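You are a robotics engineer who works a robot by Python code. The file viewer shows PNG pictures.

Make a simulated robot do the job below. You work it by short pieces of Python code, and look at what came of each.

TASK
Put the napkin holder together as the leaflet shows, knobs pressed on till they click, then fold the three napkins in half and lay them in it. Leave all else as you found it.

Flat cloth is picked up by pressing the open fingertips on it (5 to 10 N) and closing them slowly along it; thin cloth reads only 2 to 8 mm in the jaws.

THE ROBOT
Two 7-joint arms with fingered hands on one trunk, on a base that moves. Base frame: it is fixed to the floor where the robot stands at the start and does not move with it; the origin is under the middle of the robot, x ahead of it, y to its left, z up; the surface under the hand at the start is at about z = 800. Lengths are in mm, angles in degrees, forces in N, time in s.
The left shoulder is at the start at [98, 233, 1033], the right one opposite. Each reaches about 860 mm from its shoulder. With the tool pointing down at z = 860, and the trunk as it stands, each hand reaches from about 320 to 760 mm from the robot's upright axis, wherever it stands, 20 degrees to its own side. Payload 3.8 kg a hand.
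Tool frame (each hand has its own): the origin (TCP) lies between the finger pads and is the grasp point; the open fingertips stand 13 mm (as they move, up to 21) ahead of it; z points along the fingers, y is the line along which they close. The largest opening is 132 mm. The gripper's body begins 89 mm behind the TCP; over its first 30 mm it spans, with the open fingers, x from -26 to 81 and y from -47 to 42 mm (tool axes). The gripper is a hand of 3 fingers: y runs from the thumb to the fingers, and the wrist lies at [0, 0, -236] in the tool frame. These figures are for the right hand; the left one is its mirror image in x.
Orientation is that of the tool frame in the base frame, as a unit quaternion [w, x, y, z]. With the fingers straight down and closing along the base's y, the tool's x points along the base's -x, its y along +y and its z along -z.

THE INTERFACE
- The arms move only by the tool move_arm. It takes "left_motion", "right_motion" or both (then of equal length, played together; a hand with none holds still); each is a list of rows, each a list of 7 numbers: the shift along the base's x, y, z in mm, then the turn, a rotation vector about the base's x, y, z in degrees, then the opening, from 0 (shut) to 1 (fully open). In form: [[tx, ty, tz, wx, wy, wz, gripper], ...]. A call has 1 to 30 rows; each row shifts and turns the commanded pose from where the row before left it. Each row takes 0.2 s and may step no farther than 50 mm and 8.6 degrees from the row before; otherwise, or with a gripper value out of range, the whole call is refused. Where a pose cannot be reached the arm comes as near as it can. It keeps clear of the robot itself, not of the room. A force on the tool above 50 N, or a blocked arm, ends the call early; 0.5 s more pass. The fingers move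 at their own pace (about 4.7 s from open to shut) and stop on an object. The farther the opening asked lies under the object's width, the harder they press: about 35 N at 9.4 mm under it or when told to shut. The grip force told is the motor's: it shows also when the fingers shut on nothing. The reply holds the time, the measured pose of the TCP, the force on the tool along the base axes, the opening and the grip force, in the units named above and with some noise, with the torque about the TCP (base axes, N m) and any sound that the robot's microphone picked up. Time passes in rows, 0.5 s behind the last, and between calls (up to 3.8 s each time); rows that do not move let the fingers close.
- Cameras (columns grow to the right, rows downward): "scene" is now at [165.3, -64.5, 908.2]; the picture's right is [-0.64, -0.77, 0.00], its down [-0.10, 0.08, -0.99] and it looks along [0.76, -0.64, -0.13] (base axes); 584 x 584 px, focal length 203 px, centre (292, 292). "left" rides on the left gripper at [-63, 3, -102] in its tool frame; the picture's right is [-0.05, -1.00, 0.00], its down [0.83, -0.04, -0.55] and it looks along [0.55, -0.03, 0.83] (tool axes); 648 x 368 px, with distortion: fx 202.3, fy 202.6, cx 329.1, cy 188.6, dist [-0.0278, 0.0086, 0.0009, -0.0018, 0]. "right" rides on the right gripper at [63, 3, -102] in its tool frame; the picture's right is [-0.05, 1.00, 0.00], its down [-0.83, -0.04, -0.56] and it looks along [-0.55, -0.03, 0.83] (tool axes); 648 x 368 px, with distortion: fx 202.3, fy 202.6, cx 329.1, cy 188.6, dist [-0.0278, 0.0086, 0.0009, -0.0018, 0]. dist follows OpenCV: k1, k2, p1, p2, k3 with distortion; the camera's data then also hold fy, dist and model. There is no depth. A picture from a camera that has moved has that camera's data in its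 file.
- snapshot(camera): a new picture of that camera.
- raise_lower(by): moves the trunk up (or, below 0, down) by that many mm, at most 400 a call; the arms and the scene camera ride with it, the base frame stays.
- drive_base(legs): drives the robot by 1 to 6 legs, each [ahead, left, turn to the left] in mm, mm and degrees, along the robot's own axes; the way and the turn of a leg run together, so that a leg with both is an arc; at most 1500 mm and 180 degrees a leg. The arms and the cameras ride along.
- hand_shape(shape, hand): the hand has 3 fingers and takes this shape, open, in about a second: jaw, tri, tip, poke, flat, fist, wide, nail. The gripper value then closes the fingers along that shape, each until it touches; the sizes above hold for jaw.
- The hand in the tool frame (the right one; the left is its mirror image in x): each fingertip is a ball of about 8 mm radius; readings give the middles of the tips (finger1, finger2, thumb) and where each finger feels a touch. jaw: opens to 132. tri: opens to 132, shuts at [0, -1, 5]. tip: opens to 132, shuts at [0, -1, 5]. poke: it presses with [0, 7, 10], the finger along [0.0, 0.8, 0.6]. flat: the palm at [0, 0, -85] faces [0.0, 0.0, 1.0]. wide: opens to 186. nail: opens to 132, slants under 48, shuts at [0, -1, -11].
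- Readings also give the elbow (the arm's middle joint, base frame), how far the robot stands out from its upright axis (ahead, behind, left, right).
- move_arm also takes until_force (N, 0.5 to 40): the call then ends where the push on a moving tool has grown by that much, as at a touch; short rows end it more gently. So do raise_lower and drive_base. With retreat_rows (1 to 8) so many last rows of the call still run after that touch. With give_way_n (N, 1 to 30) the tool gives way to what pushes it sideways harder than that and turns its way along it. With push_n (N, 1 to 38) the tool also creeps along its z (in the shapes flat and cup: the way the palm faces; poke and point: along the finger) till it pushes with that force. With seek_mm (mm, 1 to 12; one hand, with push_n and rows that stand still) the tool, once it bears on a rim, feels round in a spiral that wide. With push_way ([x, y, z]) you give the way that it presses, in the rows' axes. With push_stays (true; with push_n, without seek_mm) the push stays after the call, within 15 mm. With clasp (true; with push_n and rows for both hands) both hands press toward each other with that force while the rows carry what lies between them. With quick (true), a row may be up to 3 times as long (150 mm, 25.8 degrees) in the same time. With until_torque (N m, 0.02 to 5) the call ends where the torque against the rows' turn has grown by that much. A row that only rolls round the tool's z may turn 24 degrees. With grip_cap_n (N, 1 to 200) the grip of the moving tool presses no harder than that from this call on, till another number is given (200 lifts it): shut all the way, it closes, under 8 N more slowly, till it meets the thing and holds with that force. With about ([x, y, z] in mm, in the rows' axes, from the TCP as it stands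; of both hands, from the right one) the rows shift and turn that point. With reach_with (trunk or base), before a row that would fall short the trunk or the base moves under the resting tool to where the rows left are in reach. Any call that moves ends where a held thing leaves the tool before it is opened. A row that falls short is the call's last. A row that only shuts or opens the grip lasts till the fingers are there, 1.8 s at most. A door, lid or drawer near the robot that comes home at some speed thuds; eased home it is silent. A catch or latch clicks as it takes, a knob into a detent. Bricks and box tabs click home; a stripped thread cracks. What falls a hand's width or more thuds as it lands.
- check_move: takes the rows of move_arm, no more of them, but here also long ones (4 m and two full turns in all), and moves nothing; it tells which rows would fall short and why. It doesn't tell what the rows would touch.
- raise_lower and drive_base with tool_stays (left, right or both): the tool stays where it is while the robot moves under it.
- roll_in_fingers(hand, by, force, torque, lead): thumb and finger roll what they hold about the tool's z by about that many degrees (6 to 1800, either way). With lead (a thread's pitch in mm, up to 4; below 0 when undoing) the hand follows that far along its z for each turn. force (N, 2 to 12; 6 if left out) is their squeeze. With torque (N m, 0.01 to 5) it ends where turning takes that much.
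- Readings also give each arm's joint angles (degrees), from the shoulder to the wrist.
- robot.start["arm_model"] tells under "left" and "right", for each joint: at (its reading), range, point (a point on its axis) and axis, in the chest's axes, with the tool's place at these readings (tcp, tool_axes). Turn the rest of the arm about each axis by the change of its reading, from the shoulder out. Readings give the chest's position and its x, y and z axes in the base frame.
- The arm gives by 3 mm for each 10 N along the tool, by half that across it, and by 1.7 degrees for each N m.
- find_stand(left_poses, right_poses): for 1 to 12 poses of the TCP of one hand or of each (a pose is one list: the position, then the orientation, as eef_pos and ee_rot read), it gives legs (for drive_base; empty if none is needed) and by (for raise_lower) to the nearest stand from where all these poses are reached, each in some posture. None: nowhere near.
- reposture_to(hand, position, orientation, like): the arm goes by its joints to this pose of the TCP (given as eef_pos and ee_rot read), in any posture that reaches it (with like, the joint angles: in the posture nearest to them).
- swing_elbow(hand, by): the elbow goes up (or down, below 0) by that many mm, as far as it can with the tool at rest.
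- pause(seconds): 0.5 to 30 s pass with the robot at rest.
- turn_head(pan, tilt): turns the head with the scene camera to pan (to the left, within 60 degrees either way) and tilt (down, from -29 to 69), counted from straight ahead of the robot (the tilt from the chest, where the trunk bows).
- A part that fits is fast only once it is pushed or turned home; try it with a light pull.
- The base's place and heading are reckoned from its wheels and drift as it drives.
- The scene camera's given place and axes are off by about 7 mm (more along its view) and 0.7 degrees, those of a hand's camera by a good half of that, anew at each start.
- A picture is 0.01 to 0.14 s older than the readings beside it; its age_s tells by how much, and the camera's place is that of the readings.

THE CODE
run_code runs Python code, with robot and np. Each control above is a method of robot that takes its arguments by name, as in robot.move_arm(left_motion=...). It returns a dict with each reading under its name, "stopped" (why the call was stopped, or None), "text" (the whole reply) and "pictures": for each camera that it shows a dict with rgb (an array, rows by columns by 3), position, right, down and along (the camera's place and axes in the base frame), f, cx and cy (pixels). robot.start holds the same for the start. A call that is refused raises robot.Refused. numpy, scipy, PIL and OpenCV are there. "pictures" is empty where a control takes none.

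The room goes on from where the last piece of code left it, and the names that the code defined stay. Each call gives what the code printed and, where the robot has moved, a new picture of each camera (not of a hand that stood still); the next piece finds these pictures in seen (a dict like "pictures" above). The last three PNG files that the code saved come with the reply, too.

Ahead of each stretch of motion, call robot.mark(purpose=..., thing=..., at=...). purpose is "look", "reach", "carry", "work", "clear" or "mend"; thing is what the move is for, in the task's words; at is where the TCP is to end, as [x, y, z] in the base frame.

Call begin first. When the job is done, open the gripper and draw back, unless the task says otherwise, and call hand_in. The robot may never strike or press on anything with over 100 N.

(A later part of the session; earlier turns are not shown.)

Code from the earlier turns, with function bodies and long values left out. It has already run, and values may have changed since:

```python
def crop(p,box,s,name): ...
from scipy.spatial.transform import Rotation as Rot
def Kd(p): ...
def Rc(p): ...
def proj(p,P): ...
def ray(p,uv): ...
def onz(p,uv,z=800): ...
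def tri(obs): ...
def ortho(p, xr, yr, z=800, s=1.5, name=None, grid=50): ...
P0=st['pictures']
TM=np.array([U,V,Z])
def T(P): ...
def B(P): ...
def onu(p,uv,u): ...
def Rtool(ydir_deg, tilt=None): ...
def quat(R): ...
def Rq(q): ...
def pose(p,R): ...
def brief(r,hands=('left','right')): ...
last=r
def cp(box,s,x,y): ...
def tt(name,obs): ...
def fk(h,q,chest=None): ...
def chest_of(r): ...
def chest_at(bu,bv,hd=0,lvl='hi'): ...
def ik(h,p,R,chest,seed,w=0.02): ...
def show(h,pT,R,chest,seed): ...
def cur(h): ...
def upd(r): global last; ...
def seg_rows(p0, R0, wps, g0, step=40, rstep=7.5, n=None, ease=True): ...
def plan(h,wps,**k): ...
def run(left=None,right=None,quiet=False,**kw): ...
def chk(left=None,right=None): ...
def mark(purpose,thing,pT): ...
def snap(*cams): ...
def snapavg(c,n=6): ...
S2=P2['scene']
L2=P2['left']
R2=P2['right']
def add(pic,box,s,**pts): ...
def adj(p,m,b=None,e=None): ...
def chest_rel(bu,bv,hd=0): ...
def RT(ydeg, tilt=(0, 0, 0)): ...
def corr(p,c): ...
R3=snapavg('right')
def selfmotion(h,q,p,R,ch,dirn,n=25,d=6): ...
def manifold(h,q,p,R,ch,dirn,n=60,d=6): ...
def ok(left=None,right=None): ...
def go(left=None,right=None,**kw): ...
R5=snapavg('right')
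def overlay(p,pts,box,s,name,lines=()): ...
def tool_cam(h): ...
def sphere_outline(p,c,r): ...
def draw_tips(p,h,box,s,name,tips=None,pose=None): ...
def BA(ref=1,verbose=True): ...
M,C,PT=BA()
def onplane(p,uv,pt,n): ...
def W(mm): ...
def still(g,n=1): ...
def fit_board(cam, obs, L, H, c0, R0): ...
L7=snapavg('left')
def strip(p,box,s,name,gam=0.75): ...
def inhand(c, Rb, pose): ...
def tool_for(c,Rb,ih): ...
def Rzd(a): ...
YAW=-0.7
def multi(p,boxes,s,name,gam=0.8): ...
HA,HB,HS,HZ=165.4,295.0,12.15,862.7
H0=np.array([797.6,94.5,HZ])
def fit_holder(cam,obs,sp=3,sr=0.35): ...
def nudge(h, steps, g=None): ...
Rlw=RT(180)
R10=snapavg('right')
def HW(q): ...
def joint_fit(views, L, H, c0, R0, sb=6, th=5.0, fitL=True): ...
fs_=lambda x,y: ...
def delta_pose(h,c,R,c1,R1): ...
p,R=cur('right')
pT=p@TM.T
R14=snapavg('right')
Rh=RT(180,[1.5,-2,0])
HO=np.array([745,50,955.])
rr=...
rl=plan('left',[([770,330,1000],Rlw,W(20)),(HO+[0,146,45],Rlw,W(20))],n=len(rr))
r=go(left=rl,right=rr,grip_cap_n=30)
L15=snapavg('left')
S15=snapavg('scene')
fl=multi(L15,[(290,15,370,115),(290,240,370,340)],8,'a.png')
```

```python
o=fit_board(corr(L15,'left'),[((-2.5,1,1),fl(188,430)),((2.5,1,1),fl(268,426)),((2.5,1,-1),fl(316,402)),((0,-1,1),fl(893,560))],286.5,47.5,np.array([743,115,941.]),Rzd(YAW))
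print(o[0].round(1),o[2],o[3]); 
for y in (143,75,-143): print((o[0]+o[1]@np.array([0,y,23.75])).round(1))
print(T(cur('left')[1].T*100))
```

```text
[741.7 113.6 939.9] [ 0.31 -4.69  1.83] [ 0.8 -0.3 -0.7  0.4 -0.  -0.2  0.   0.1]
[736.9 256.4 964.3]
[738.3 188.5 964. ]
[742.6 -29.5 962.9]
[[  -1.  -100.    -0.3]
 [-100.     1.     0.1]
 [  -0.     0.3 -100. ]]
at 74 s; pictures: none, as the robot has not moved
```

```python
Rl2=Rzd(1.8)@RT(180)
mark('reach','side board',[738.3,190,955])
r=go(left=plan('left',[([738.0,192,980],Rl2,W(18)),([738.3,190,955],Rl2,W(18))],step=16))
r=run(left=still(0,4),grip_cap_n=30)
mark('clear','side board',[745,30,990])
r=run(right=still(W(20),3))
L16=snapavg('left');R16=snapavg('right');S16=snapavg('scene');pose16=cur('left')
fl=multi(L16,[(295,25,375,105),(290,290,370,368)],9,'a.png'); fr=multi(R16,[(270,0,350,80),(300,290,380,368)],9,'b.png')
```

```text
t 75.6 stopped None base [292.0, -152.1, -20.5] chest [302.1, -153.5, 1147.2] out [480.0, 280.0, 550.0, 300.0] travel [-443.0, 39.0]
left T [738.1 189.9 954.7] F [-0.   0.1  0.2] tq [-0.02, 0.01, 0.0] w 17.9 g 0.1 j [97.0, 78.3, -72.4, 120.8, -81.6, 85.7, 65.4] el [ 583.5  444.7 1209. ]
  > right_touch: [[10.5, 3.5, 4.1], [-12.6, 4.2, 4.1], [-0.6, -1.4, 2.0]]
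  > left joints allow a turn about the tool's z of: [230.0, -100.0]
t 77.4 stopped None base [292.0, -152.1, -20.5] chest [302.1, -153.5, 1147.2] out [470.0, 280.0, 550.0, 300.0] travel [-443.0, 39.0]
left T [738.3 190.1 955.2] F [0.2 0.3 0.3] tq [-0.02, 0.03, 0.01] w 1.5 g 30.4 j [97.1, 78.3, -72.4, 120.8, -81.6, 85.7, 65.4] el [ 583.2  444.7 1210. ]
  > left_mean force: [0.23, 0.12, 0.27]
  > left_touch: [[-11.9, 3.0, 6.2], [10.2, 2.7, 5.4], [-0.7, -2.6, 4.0]]
  > right_mean force: [-0.12, -0.09, -0.44]
  > right_touch: [[11.6, 2.9, 4.3], [-11.7, 3.8, 4.0], [0.5, -2.4, 2.7]]
  > left joints allow a turn about the tool's z of: [230.0, -100.0]
t 79.0 stopped None base [292.0, -152.1, -20.5] chest [302.1, -153.5, 1147.2] out [480.0, 280.0, 550.0, 300.0] travel [-443.0, 39.0]
right T [745.1  50.1 954.3] F [-0.1 -0.1  0.1] tq [0.02, -0.02, -0.01] w 20.5 g 0.1 j [104.9, 23.2, -67.2, 91.2, -92.8, 94.5, 89.9] el [ 704.9 -252.9 1158.2]
  > left_mean force: [0.19, 0.15, 0.25]
  > left_touch: [[-12.1, 3.1, 4.5], [11.0, 2.7, 4.6], [0.0, -3.2, 4.6]]
  > right_mean force: [-0.1, -0.08, -0.05]
  > right joints allow a turn about the tool's z of: [80.0, -260.0]
at 79 s; pictures: scene, right, left, a.png, b.png
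```

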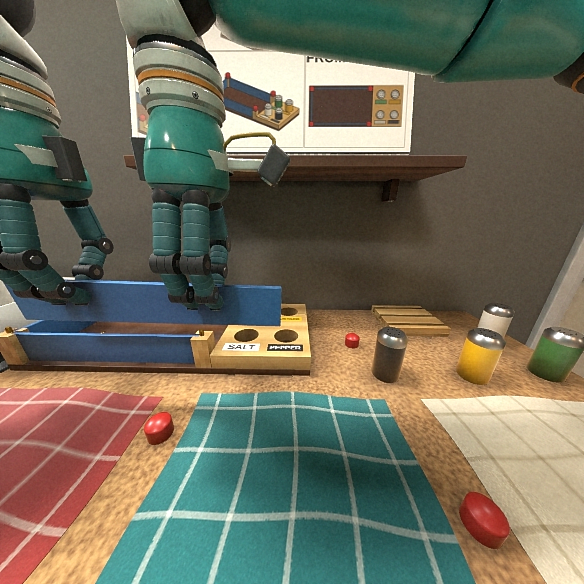

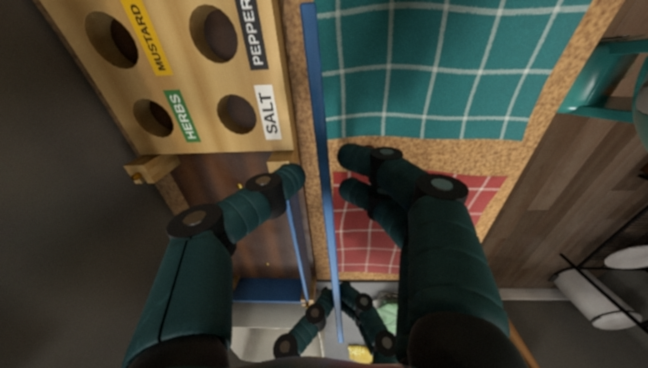

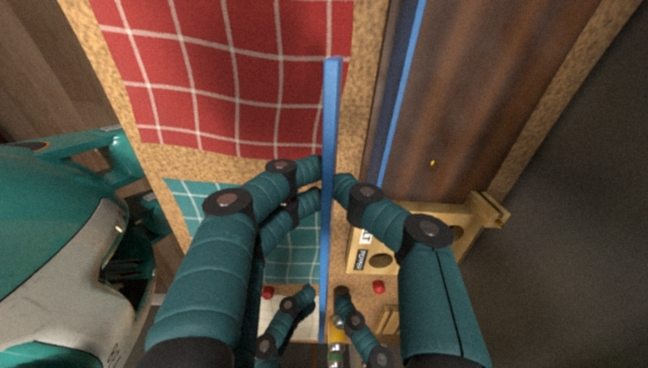

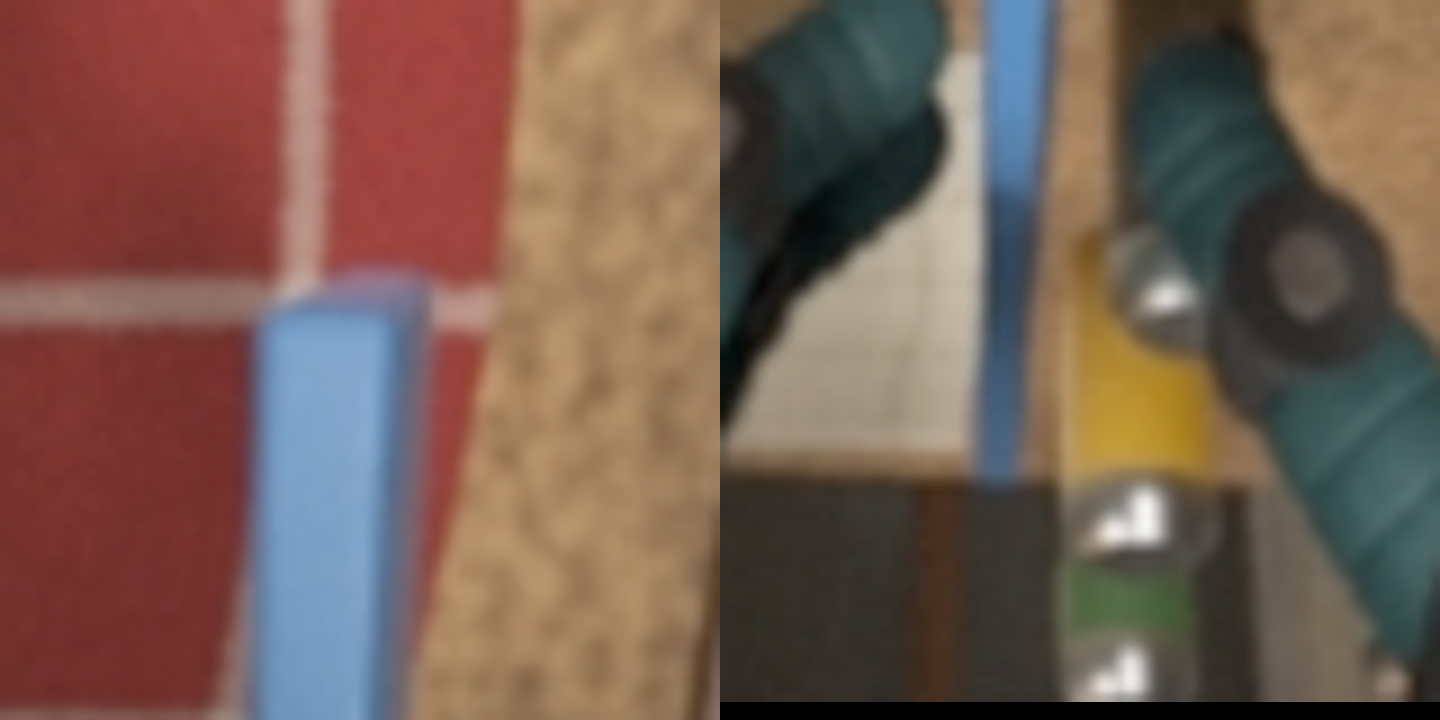

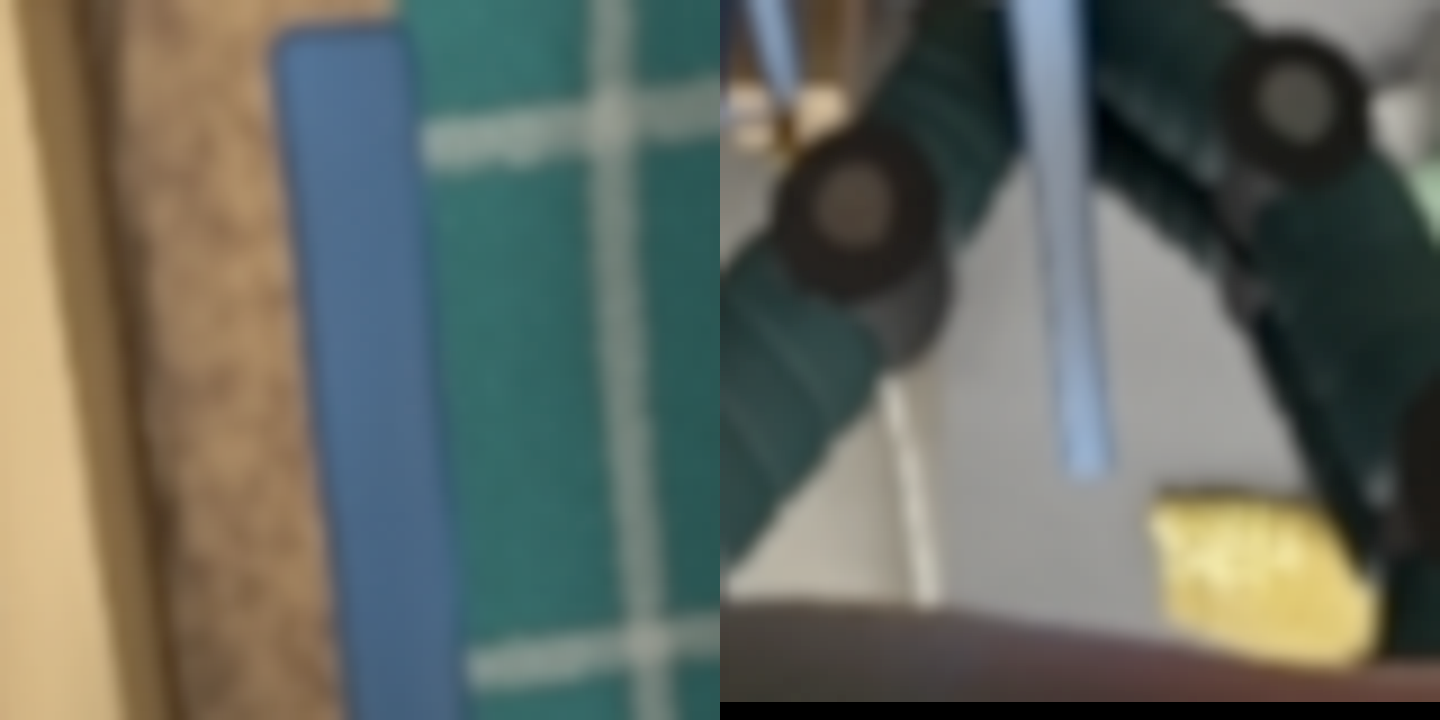

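```python
o=fit_board(corr(L16,'left'),[((-2.5,1,1),fl(257,314)),((2.5,1,1),fl(394,312)),((2.5,1,-1),fl(431,275)),((0,-1,1),fl(996,486))],286.5,47.5,np.array([741,114,939.]),Rzd(YAW))
print(o[0].round(1),o[2],o[3]); ih=inhand(o[0],o[1],pose16)
o2=fit_board(corr(R16,'right'),[((2.5,-1,1),fr(272,32)),((-2.5,-1,1),fr(408,22)),((0,1,1),fr(1089,478))],286.5,47.5,np.array([744,114,939.]),Rzd(YAW)); print(o2[0].round(1),o2[2],o2[3])
# knobs
def redblob(p,uv,rad=22):
    x0,y0=int(uv[0])-rad,int(uv[1])-rad; im=p['rgb'][max(y0,0):y0+2*rad,max(x0,0):x0+2*rad].astype(float)
    m=(im[...,0]>1.9*im[...,1]+5)
    from scipy import ndimage as ni
    m=ni.binary_fill_holes(ni.binary_closing(m));lab,n=ni.label(m);k=lab[int(uv[1])-max(y0,0),int(uv[0])-max(x0,0)]
    ys,xs=np.nonzero(lab==k);return np.array([xs.mean()+max(x0,0),ys.mean()+max(y0,0)]),(np.ptp(xs)+1,np.ptp(ys)+1)
KN={}
KN['k4']=tt('k4',[(C['R5'],redblob(R5,(360,243))[0]),(C['S2'],redblob(S2,(352,340))[0]),(C['R3'],redblob(R3,(343,227))[0])])
KN['k3']=tt('k3',[(C['L2'],redblob(L2,(317,230),9)[0]),(C['S2'],redblob(S2,(159,428))[0]),(corr(L7,'left'),redblob(L7,(297,70),20)[0])])
KN['k2']=tt('k2',[(C['R2'],redblob(R2,(477,36))[0]),(C['S2'],redblob(S2,(485,520),40)[0]),(C['L2'],redblob(L2,(292,299))[0])])
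KN['k1']=tt('k1',[(corr(R10,'right'),redblob(R10,(642,276),12)[0]),(C['L2'],redblob(L2,(267,298))[0]),(C['R0'],redblob(P0['right'],(358,152))[0])])
ch=chest_of(last)
def RY(az,tilt,top=True,h='right'):
    # tool leaning `tilt` deg, pointing towards azimuth az (from u); camera on top
    y=(270 if h=='right' else 90) if top else (90 if h=='right' else 270)
    return Rzd(az)@Rtool(y,[0,-tilt,0])
sd=[80,60,-50,80,-95,80,20]
show('right',[963,92,878],RY(0,35),ch,sd); show('right',[963,92,900],RY(15,36),ch,sd);show('right',[797,94,878],RY(15,17),ch,sd);show('right',[882,-150,815],RY(0,17),ch,sd)
for az in (20,45,70): show('right',[625,-183,815],RY(az,35),ch,sd)
```

```text
[740.4 113.9 941.2] [ 2.09 -5.11  1.81] [ 0.7 -0.4 -0.7  0.6 -0.  -0.3  0.   0.1]
[742.  116.7 944.4] [ 0.55 -2.31  1.74] [ 0.   0.1 -0.  -0.1 -0.  -0. ]
k4 [ 866.7 -152.6  809.3] [[0.0, -0.1], [-0.1, -0.1], [0.0, -0.1]]
k3 [693.3 107.8 810. ] [[-0.0, 0.3], [1.6, -0.8], [-1.1, -2.1]]
k2 [ 623.2 -190.1  809.3] [[0.2, -0.8], [-0.6, -1.6], [0.1, -0.2]]
k1 [ 552.8 -184.1  805.7] [[8.2, 2.3], [1.3, -1.5], [0.2, -0.0]]
right [963, 92, 878] err 0.0 [ 103.    6.  -80.   52. -126.   70.  -14.] elbow [ 684. -167. 1117.] wrist [ 827.   92. 1072.]
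right [963, 92, 900] err 0.0 [ 103.   15.  -78.   63. -125.   65.  -26.] elbow [ 697. -210. 1126.] wrist [ 829.   56. 1091.]
right [797, 94, 878] err 0.0 [ 101.   16.  -75.   85. -113.   84.  -14.] elbow [ 698. -221. 1118.] wrist [ 730.   76. 1104.]
right [882, -150, 815] err 0.0 [  84.   46.  -73.   95. -118.   76.  -21.] elbow [ 668. -408. 1086.] wrist [ 813. -150. 1041.]
right [625, -183, 815] err 48.7 [  10.   22.  -20.  144. -164.   98.  -73.] elbow [ 355. -391.  836.] wrist [ 555. -234.  994.]
right [625, -183, 815] err 25.9 [   4.   11.   -1.  144. -145.  101. -113.] elbow [ 318. -341.  825.] wrist [ 559. -292.  996.]
right [625, -183, 815] err 0.1 [  46.   83.  -61.  144. -126.   40.  -81.] elbow [ 485. -580. 1099.] wrist [ 579. -310. 1009.]
at 79 s; pictures: none, as the robot has not moved
```

```python
Rb=Rot.from_rotvec(np.radians([1.3,-4.2,1.78])).as_matrix()@Rzd(YAW)
ih=inhand(np.array([740.4,114.5,941.0]),Rb,pose16)
Rdes=Rzd(YAW)@Rot.from_euler('y',-5.5,degrees=True).as_matrix()
cdes=HW([HA,HB/2,20])+Rdes@np.array([0,0,23.75])
pe,Re=tool_for(cdes,Rdes,ih); print(pe,T(Re.T*100))
rr=plan('right',[([745,45,985],None,W(20))],n=2)+seg_rows(B([745,45,985]),cur('right')[1],[(B([760,-130,985]),RY(-30,10),W(36))],W(20),n=11)
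rl=still(0,3)+plan('left',[([790,310,960],None,0),([930,320,945],Re,0),(pe,Re,0)],n=10)
print(max(np.linalg.norm(x[:3]) for x in rl+rr),max(np.linalg.norm(x[3:6]) for x in rl+rr))
chk(left=rl,right=rr)
q=np.array(last['left_joint angles'])
for pT in ([790,310,960],[860,315,950],[930,320,945],pe,pe-[0,0,70]): q=show('left',list(np.round(pT)),Re,ch,q)
```

```text
[962.54562631 315.9267262  918.72425703] [[  -1.8 -100.     2.1]
 [-100.     1.8   -2.4]
 [   2.4   -2.1 -100. ]]
34.87178731690579 6.1299390937188605
every row is in reach
left fingertips at the last pose, as now bent (base frame): [[1010.0, -26.0, 913.0], [1001.0, -49.0, 914.0], [1020.0, -43.0, 916.0]]
right fingertips at the last pose, as now bent (base frame): [[662.0, -408.0, 982.0], [646.0, -390.0, 978.0], [682.0, -376.0, 981.0]]
left [np.int64(790), np.int64(310), np.int64(960)] err 0.0 [ 93.  89. -73. 106. -80.  84.  38.] elbow [ 534.  477. 1215.] wrist [ 784.  315. 1196.]
left [np.int64(860), np.int64(315), np.int64(950)] err 0.0 [ 94.  78. -74.  87. -82.  85.  30.] elbow [ 584.  447. 1198.] wrist [ 854.  320. 1186.]
left [np.int64(930), np.int64(320), np.int64(945)] err 0.0 [ 97.  65. -75.  64. -83.  87.  19.] elbow [ 634.  398. 1184.] wrist [ 924.  325. 1181.]
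left [np.float64(963.0), np.float64(316.0), np.float64(919.0)] err 0.0 [ 97.  57. -76.  49. -84.  86.  12.] elbow [ 661.  361. 1166.] wrist [ 957.  321. 1155.]
left [np.float64(963.0), np.float64(316.0), np.float64(849.0)] err 0.0 [ 91.  53. -77.  46. -85.  79.  11.] elbow [ 664.  355. 1131.] wrist [ 957.  321. 1085.]
at 79 s; pictures: scene
```

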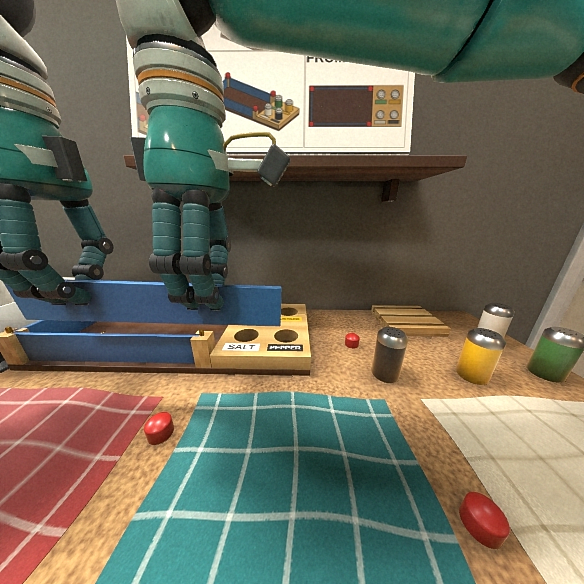

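```python
mark('carry','side board',pe)
r=run(left=rl,right=rr)
L17=snapavg('left');S17=snapavg('scene');R17=snapavg('right');pose17=cur('left')
fl=multi(L17,[(295,25,375,115),(285,270,365,360)],9,'a.png',gam=0.6); crop(S17,(60,245,280,335),7,'b.png')
```

```text
t 82.1 stopped None base [292.0, -152.1, -20.5] chest [301.5, -153.4, 1147.7] out [690.0, 280.0, 460.0, 420.0] travel [-443.0, 39.0]
left T [962.6 316.4 918.3] F [ 0.1 -0.1 -0.6] tq [0.06, 0.01, 0.0] w 1.5 g 30.6 j [96.0, 56.3, -75.1, 48.6, -84.3, 86.1, 12.1] el [ 660.6  360.4 1164.9]
right T [ 759.8 -130.5  984.6] F [ 0.1 -0.3  0.2] tq [0.07, 0.0, 0.0] w 37.0 g 0.0 j [103.8, 51.6, -68.4, 114.6, -90.7, 97.4, 25.5] el [ 675.5 -403.7 1198. ]
  > left_touch: [[-11.7, 2.6, 3.5], [11.0, 3.0, 5.1], [-0.5, -3.1, 3.6]]
  > left joints allow a turn about the tool's z of: [180.0, -160.0]
  > right joints allow a turn about the tool's z of: [140.0, -190.0]
at 82 s; pictures: scene, right, left, a.png, b.png
```

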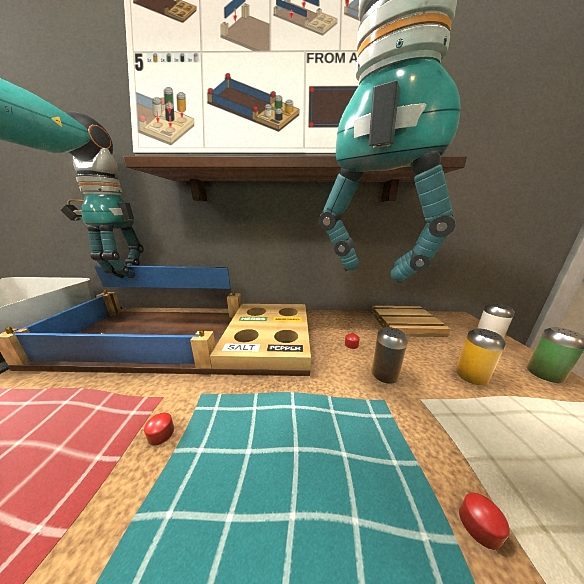

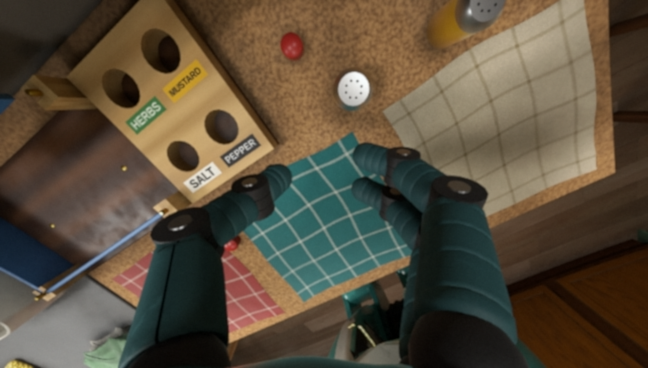

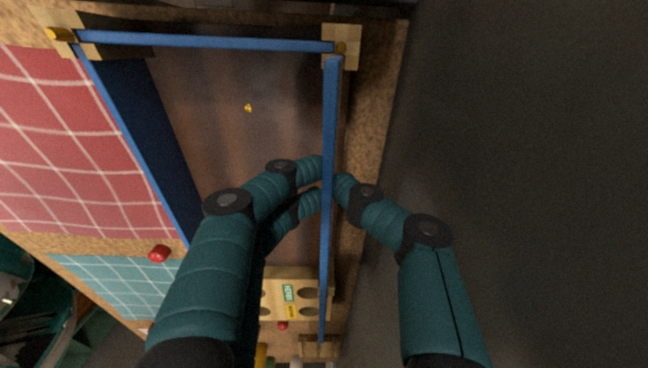

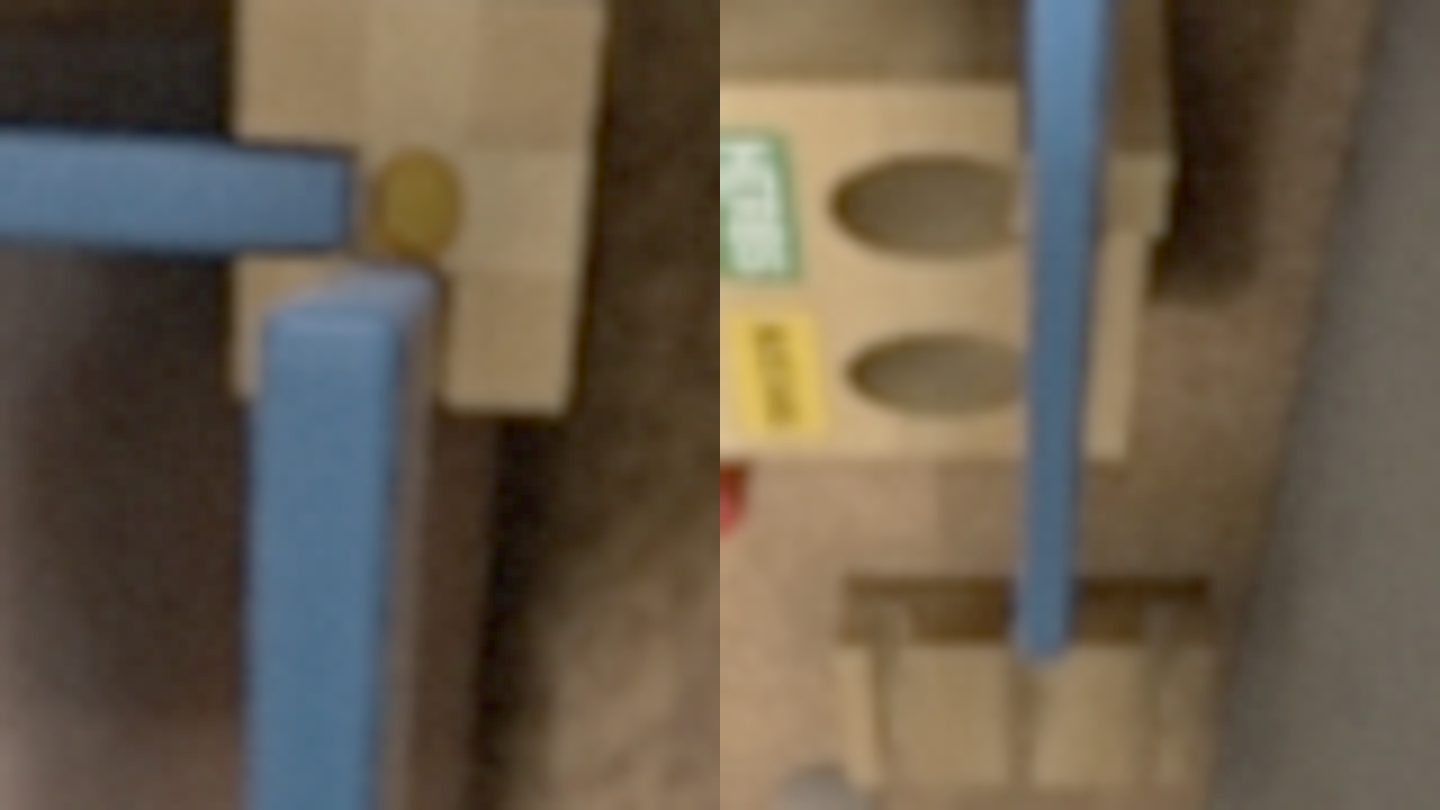

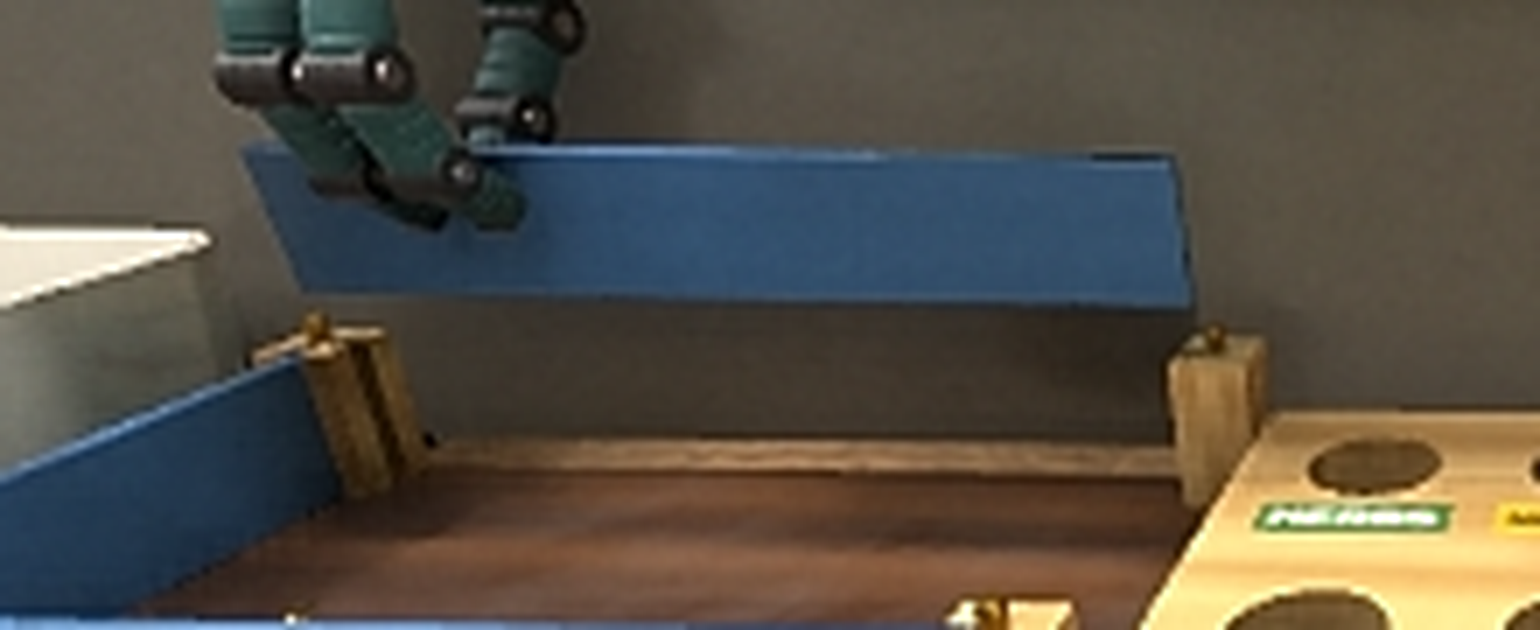

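```python
g=multi(L17,[(315,15,370,45),(25,10,95,65),(235,95,260,120)],9,'a.png',gam=0.6); g2=multi(R17,[(0,65,110,125),(150,185,195,225)],9,'b.png',gam=0.6)
```

```text
at 82 s; pictures: a.png, b.png
```

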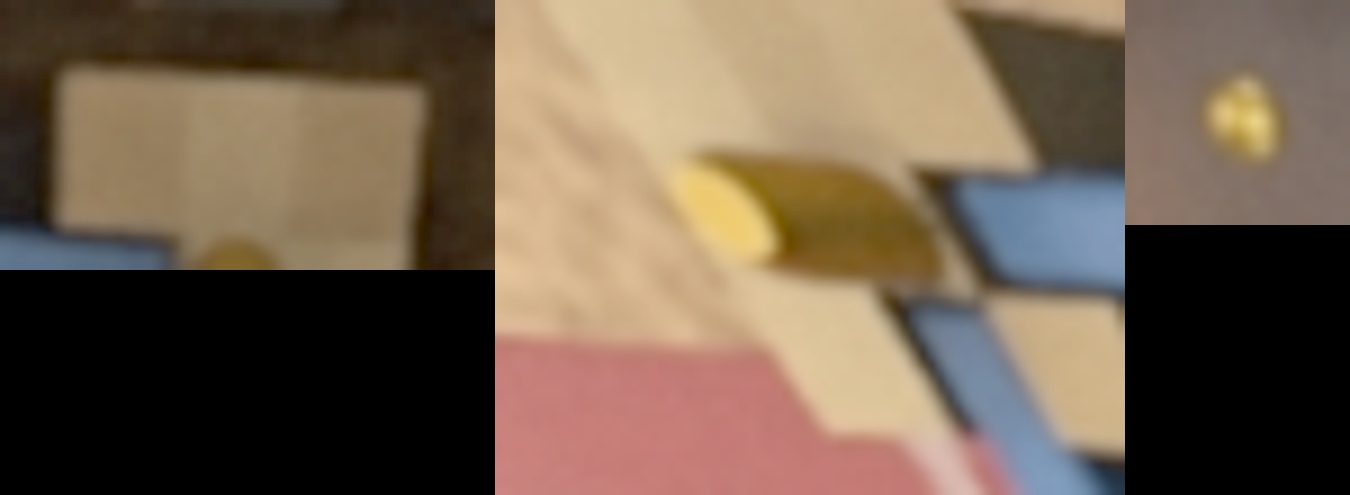

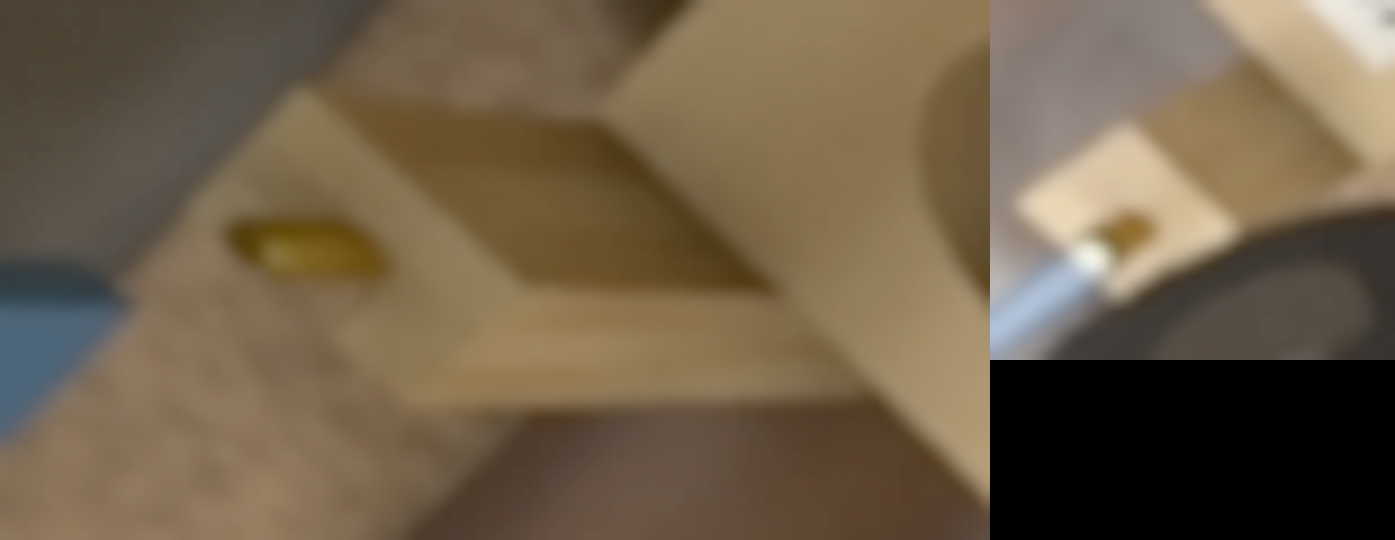

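```python
fs_=lambda x,y:cp((60,245),7,x,y)
vL=(corr(L17,'left'),dict(BL_fl=g(58,66),BL_bl=g(429,88),BL_br=fl(569,417),BL_fr=fl(234,398),FL_fr=g(829,437),screwL=g(1243,118),BR_bl=fl(1174,153),BR_br=fl(1166,235),bBR=fl(1124,460),hM=fl(938,374),hH=fl(935,206)),
    [((-1,1,1),fl(264,316)),((1,1,1),fl(402,314)),((1,1,-1),fl(441,268)),((0,-1,1),fl(1044,661))])
vR=(corr(R17,'right'),dict(BR_br=g2(305,88),BR_fr=g2(528,288),BR_fl=g2(408,408),FR_br=g2(1128,120),FR_bl=g2(1014,204),FR_fr=g2(1240,234),hS=(183,156.5),hP=(221,127.5),hH=(120.5,88),hM=(160.5,50.5)),
    [((-1,-1,-1),g2(135,303))])
vS=(corr(S17,'scene'),dict(BR_fl=fs_(1168,360),BR_fr=fs_(1251,362),BR_br=fs_(1268,338),BL_fl=fs_(250,355),BL_br=fs_(385,330),hH=fs_(1374,466)),
    [((-1,-1,1),fs_(1170,161)),((-1,-1,-1),fs_(1189,308)),((-1,1,-1),fs_(302,291)),((-1,1,1),fs_(241,149))])
cB,RB,rot,cams=joint_fit([vL,vR,vS],286.7,47.5,cdes,Rzd(YAW))
```

```text
0 [-0.2   1.33 -0.88  0.08  0.71 -0.05] {'BL_fl': [0.4, 0.3], 'BL_bl': [-0.2, 0.1], 'BL_br': [-0.4, -0.3], 'BL_fr': [0.3, 0.0], 'FL_fr': [-0.0, -0.2], 'screwL': [-0.8, -0.3], 'BR_bl': [-0.4, 1.2], 'BR_br': [-0.4, 0.6], 'bBR': [0.5, -0.4], 'hM': [1.2, -0.3], 'hH': [0.7, 0.1]} [[1.0, -0.7], [-0.6, 0.3], [-0.1, 0.5], [-0.1, -0.3]]
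1 [-2.26  2.13 -0.58 -0.28  0.07  0.02] {'BR_br': [-0.1, -0.9], 'BR_fr': [0.2, -0.3], 'BR_fl': [0.3, -0.6], 'FR_br': [-0.0, 0.2], 'FR_bl': [0.3, -0.3], 'FR_fr': [2.0, 1.5], 'hS': [-0.3, 0.2], 'hP': [-0.3, -0.3], 'hH': [-0.4, 1.0], 'hM': [-0.3, 0.8]} [[0.0, -0.1]]
2 [-0.78 -1.02 -0.49  0.18 -0.13 -0.11] {'BR_fl': [0.4, 0.6], 'BR_fr': [-0.5, 0.5], 'BR_br': [-0.1, 0.0], 'BL_fl': [0.1, 0.1], 'BL_br': [0.6, 0.1], 'hH': [-0.2, -0.4]} [[0.2, 0.1], [0.3, -0.5], [-0.2, -0.2], [-0.4, -0.2]]
centre [960.9 241.5 905.1] rot [ 0.42 -5.89  0.04] L 285.2283396455438
 end 1 bottom [163.7 291.8  20. ] top [158.9 291.4  67.2]
 end -1 bottom [164.    6.6  17.6] top [159.2   6.2  64.8]
at 82 s; pictures: none, as the robot has not moved
```

```python
mark('work','side board',[967.5,315,849])
r=run(left=nudge('left',[(1.5,-1.4,-3,-0.4,0,0),(0,0,-5),(0,0,-4),(0,0,-3),(0,0,-3),(0,0,-3),(0.2,0,-3),(0.3,0,-3)]),until_force=2.2)
L18=snapavg('left');R18=snapavg('right')
fl=multi(L18,[(295,25,375,115),(285,270,365,360)],9,'a.png',gam=0.6);g2=multi(R18,[(0,65,110,145)],9,'b.png',gam=0.6)
```

```text
t 84.5 stopped stopped in row 8 (left hand): the force on the tool changed by as much as was asked; the commanded pose now lies on the row's line, as far along as the tool got base [292.0, -152.1, -20.5] chest [301.5, -153.5, 1147.7] out [690.0, 280.0, 460.0, 420.0] travel [-443.0, 39.0]
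left T [964.5 315.5 892.6] F [ 0.2  1.  -0.2] tq [-0.05, 0.05, -0.01] w 1.5 g 29.7 j [93.8, 54.9, -75.1, 47.0, -84.4, 83.6, 11.1] el [ 663.1  356.9 1150.9]
  > left_touch: [[-12.1, 2.4, 3.4], [11.0, 2.8, 3.9], [-0.2, -3.2, 3.7]]
  > left joints allow a turn about the tool's z of: [180.0, -160.0]
  > stopped in row 8 (left hand): the force on the tool changed by as much as was asked; the commanded pose now lies on the row's line, as far along as the tool got
at 84 s; pictures: scene, left, a.png, b.png
```

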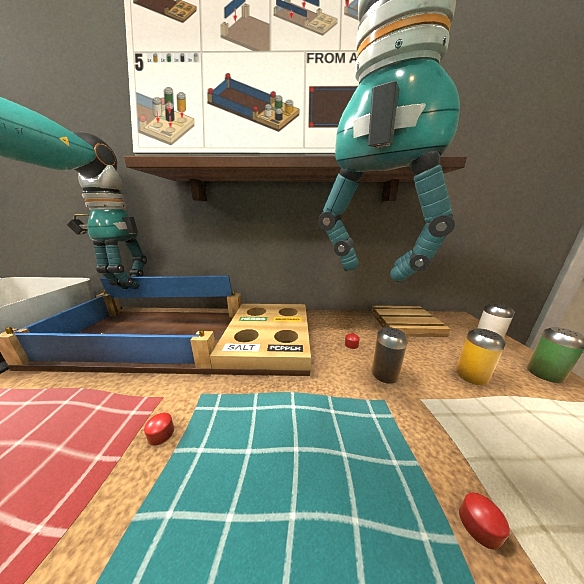

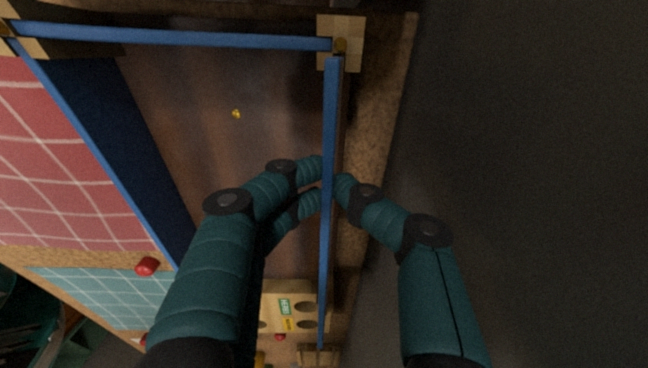

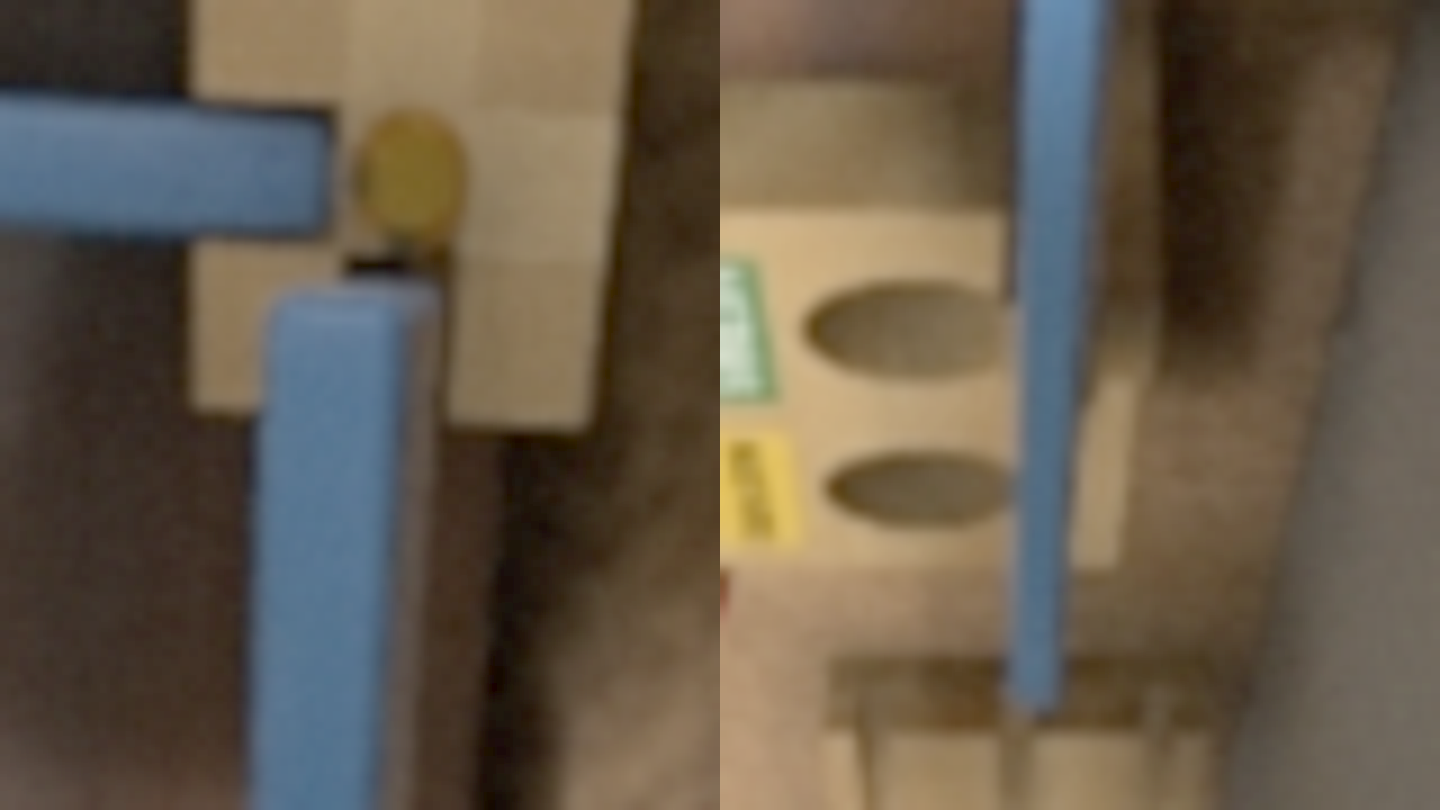

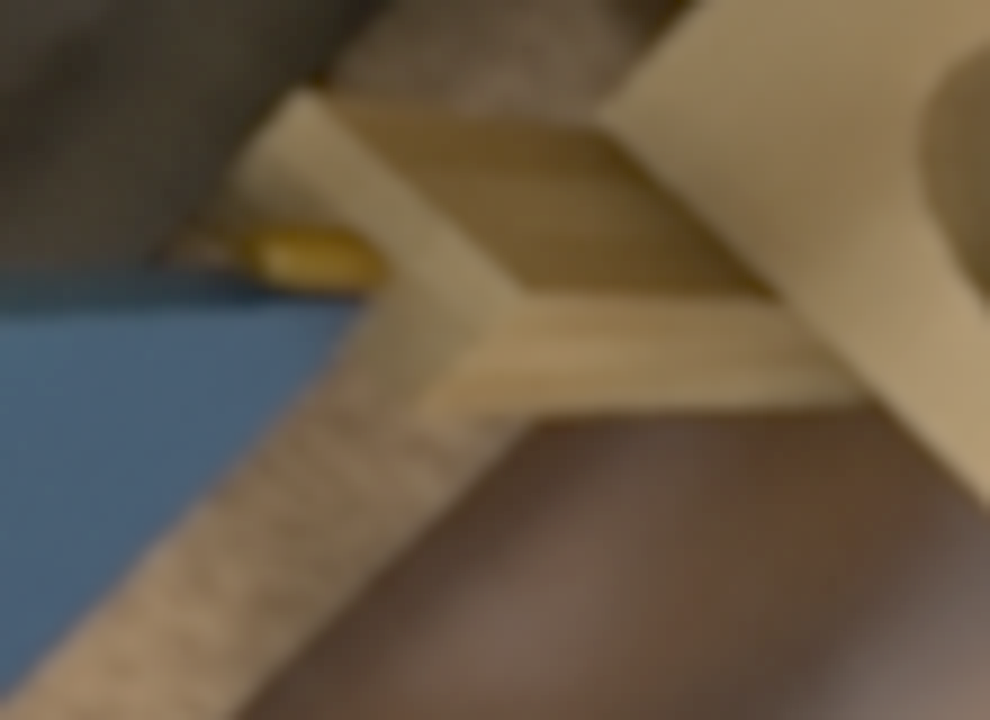

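```python
def toH(Pb): return (T(Pb)-H0)@Rzd(YAW)
vR2=(corr(R18,'right'),dict(BR_br=g2(305,88),BR_fr=g2(528,293),BR_fl=g2(412,413),FR_br=vR[1]['FR_br'],FR_bl=vR[1]['FR_bl'],hS=(183,156.5),hP=(221,127.5),hH=(120.5,88),hM=(160.5,50.5)),
    [((-1,-1,-1),(-1,1,-1),g2(10,712)),((-1,-1,-1),(-1,1,-1),g2(340,335)),((-1,-1,-1),(-1,-1,1),g2(20,317))])
S18=snapavg('scene'); crop(S18,(60,245,280,335),7,'b.png')
print(toH(onz(cams[1],[g2(365,305),g2(528,293),g2(412,413),g2(305,88)],HZ)).round(1))
strip(R18,(0,70,70,130),16,'a.png',gam=0.5)
```

```text
[[161.7   5.8   0. ]
 [152.9 -11.1   0. ]
 [152.6  13.2   0. ]
 [177.1 -11.4   0. ]]
at 84 s; pictures: b.png, a.png
```

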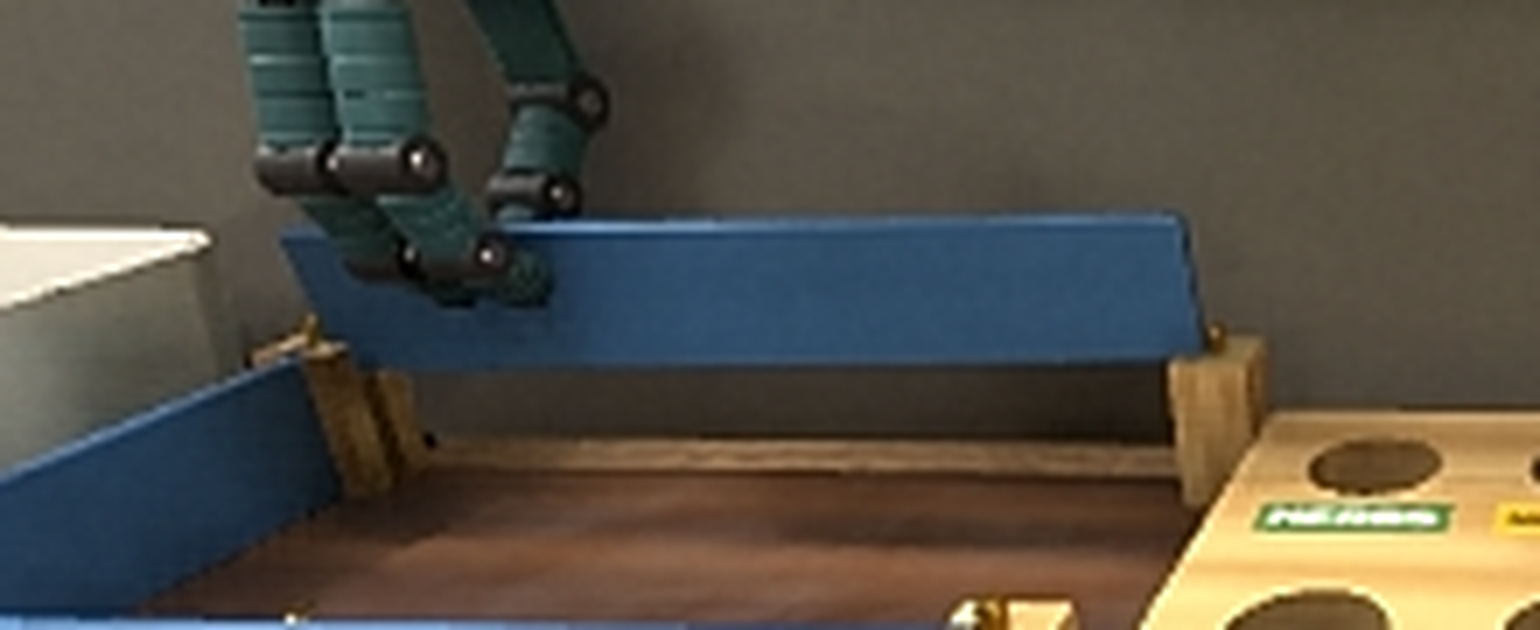

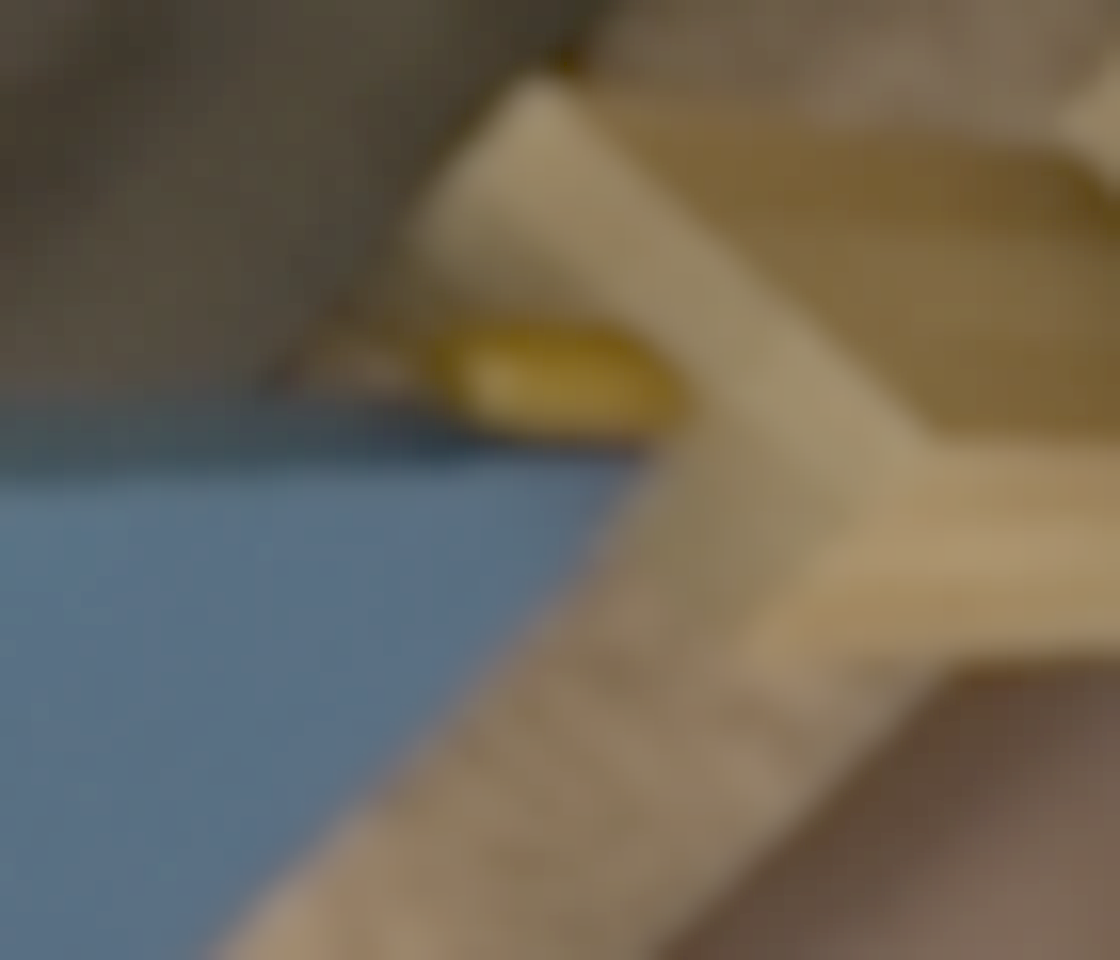

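```python
r=run(left=nudge('left',[(0.7,0,0.5,0,0,0.5),(0,0,0,0.5,0,0),(0.1,0,-0.5,0.6,0,0),(0.1,0,-0.5,0.5,0,0)]))
R19=snapavg('right');S19=snapavg('scene'); crop(S19,(60,245,280,335),7,'b.png');strip(R19,(0,70,70,130),12,'a.png',gam=0.5)
```

```text
t 85.5 stopped None base [292.0, -152.1, -20.5] chest [301.5, -153.3, 1147.7] out [700.0, 280.0, 460.0, 420.0] travel [-443.0, 39.0]
left T [965.4 315.1 892.7] F [0.1 2.9 0.2] tq [0.0, 0.09, -0.04] w 1.5 g 30.2 j [94.2, 54.5, -75.7, 47.2, -85.3, 83.7, 12.4] el [ 664.2  354.2 1152. ]
  > left_touch: [[-11.8, 3.0, 3.5], [10.8, 3.0, 3.8], [0.3, -3.1, 3.8]]
  > left joints allow a turn about the tool's z of: [180.0, -160.0]
at 86 s; pictures: scene, b.png, a.png
```

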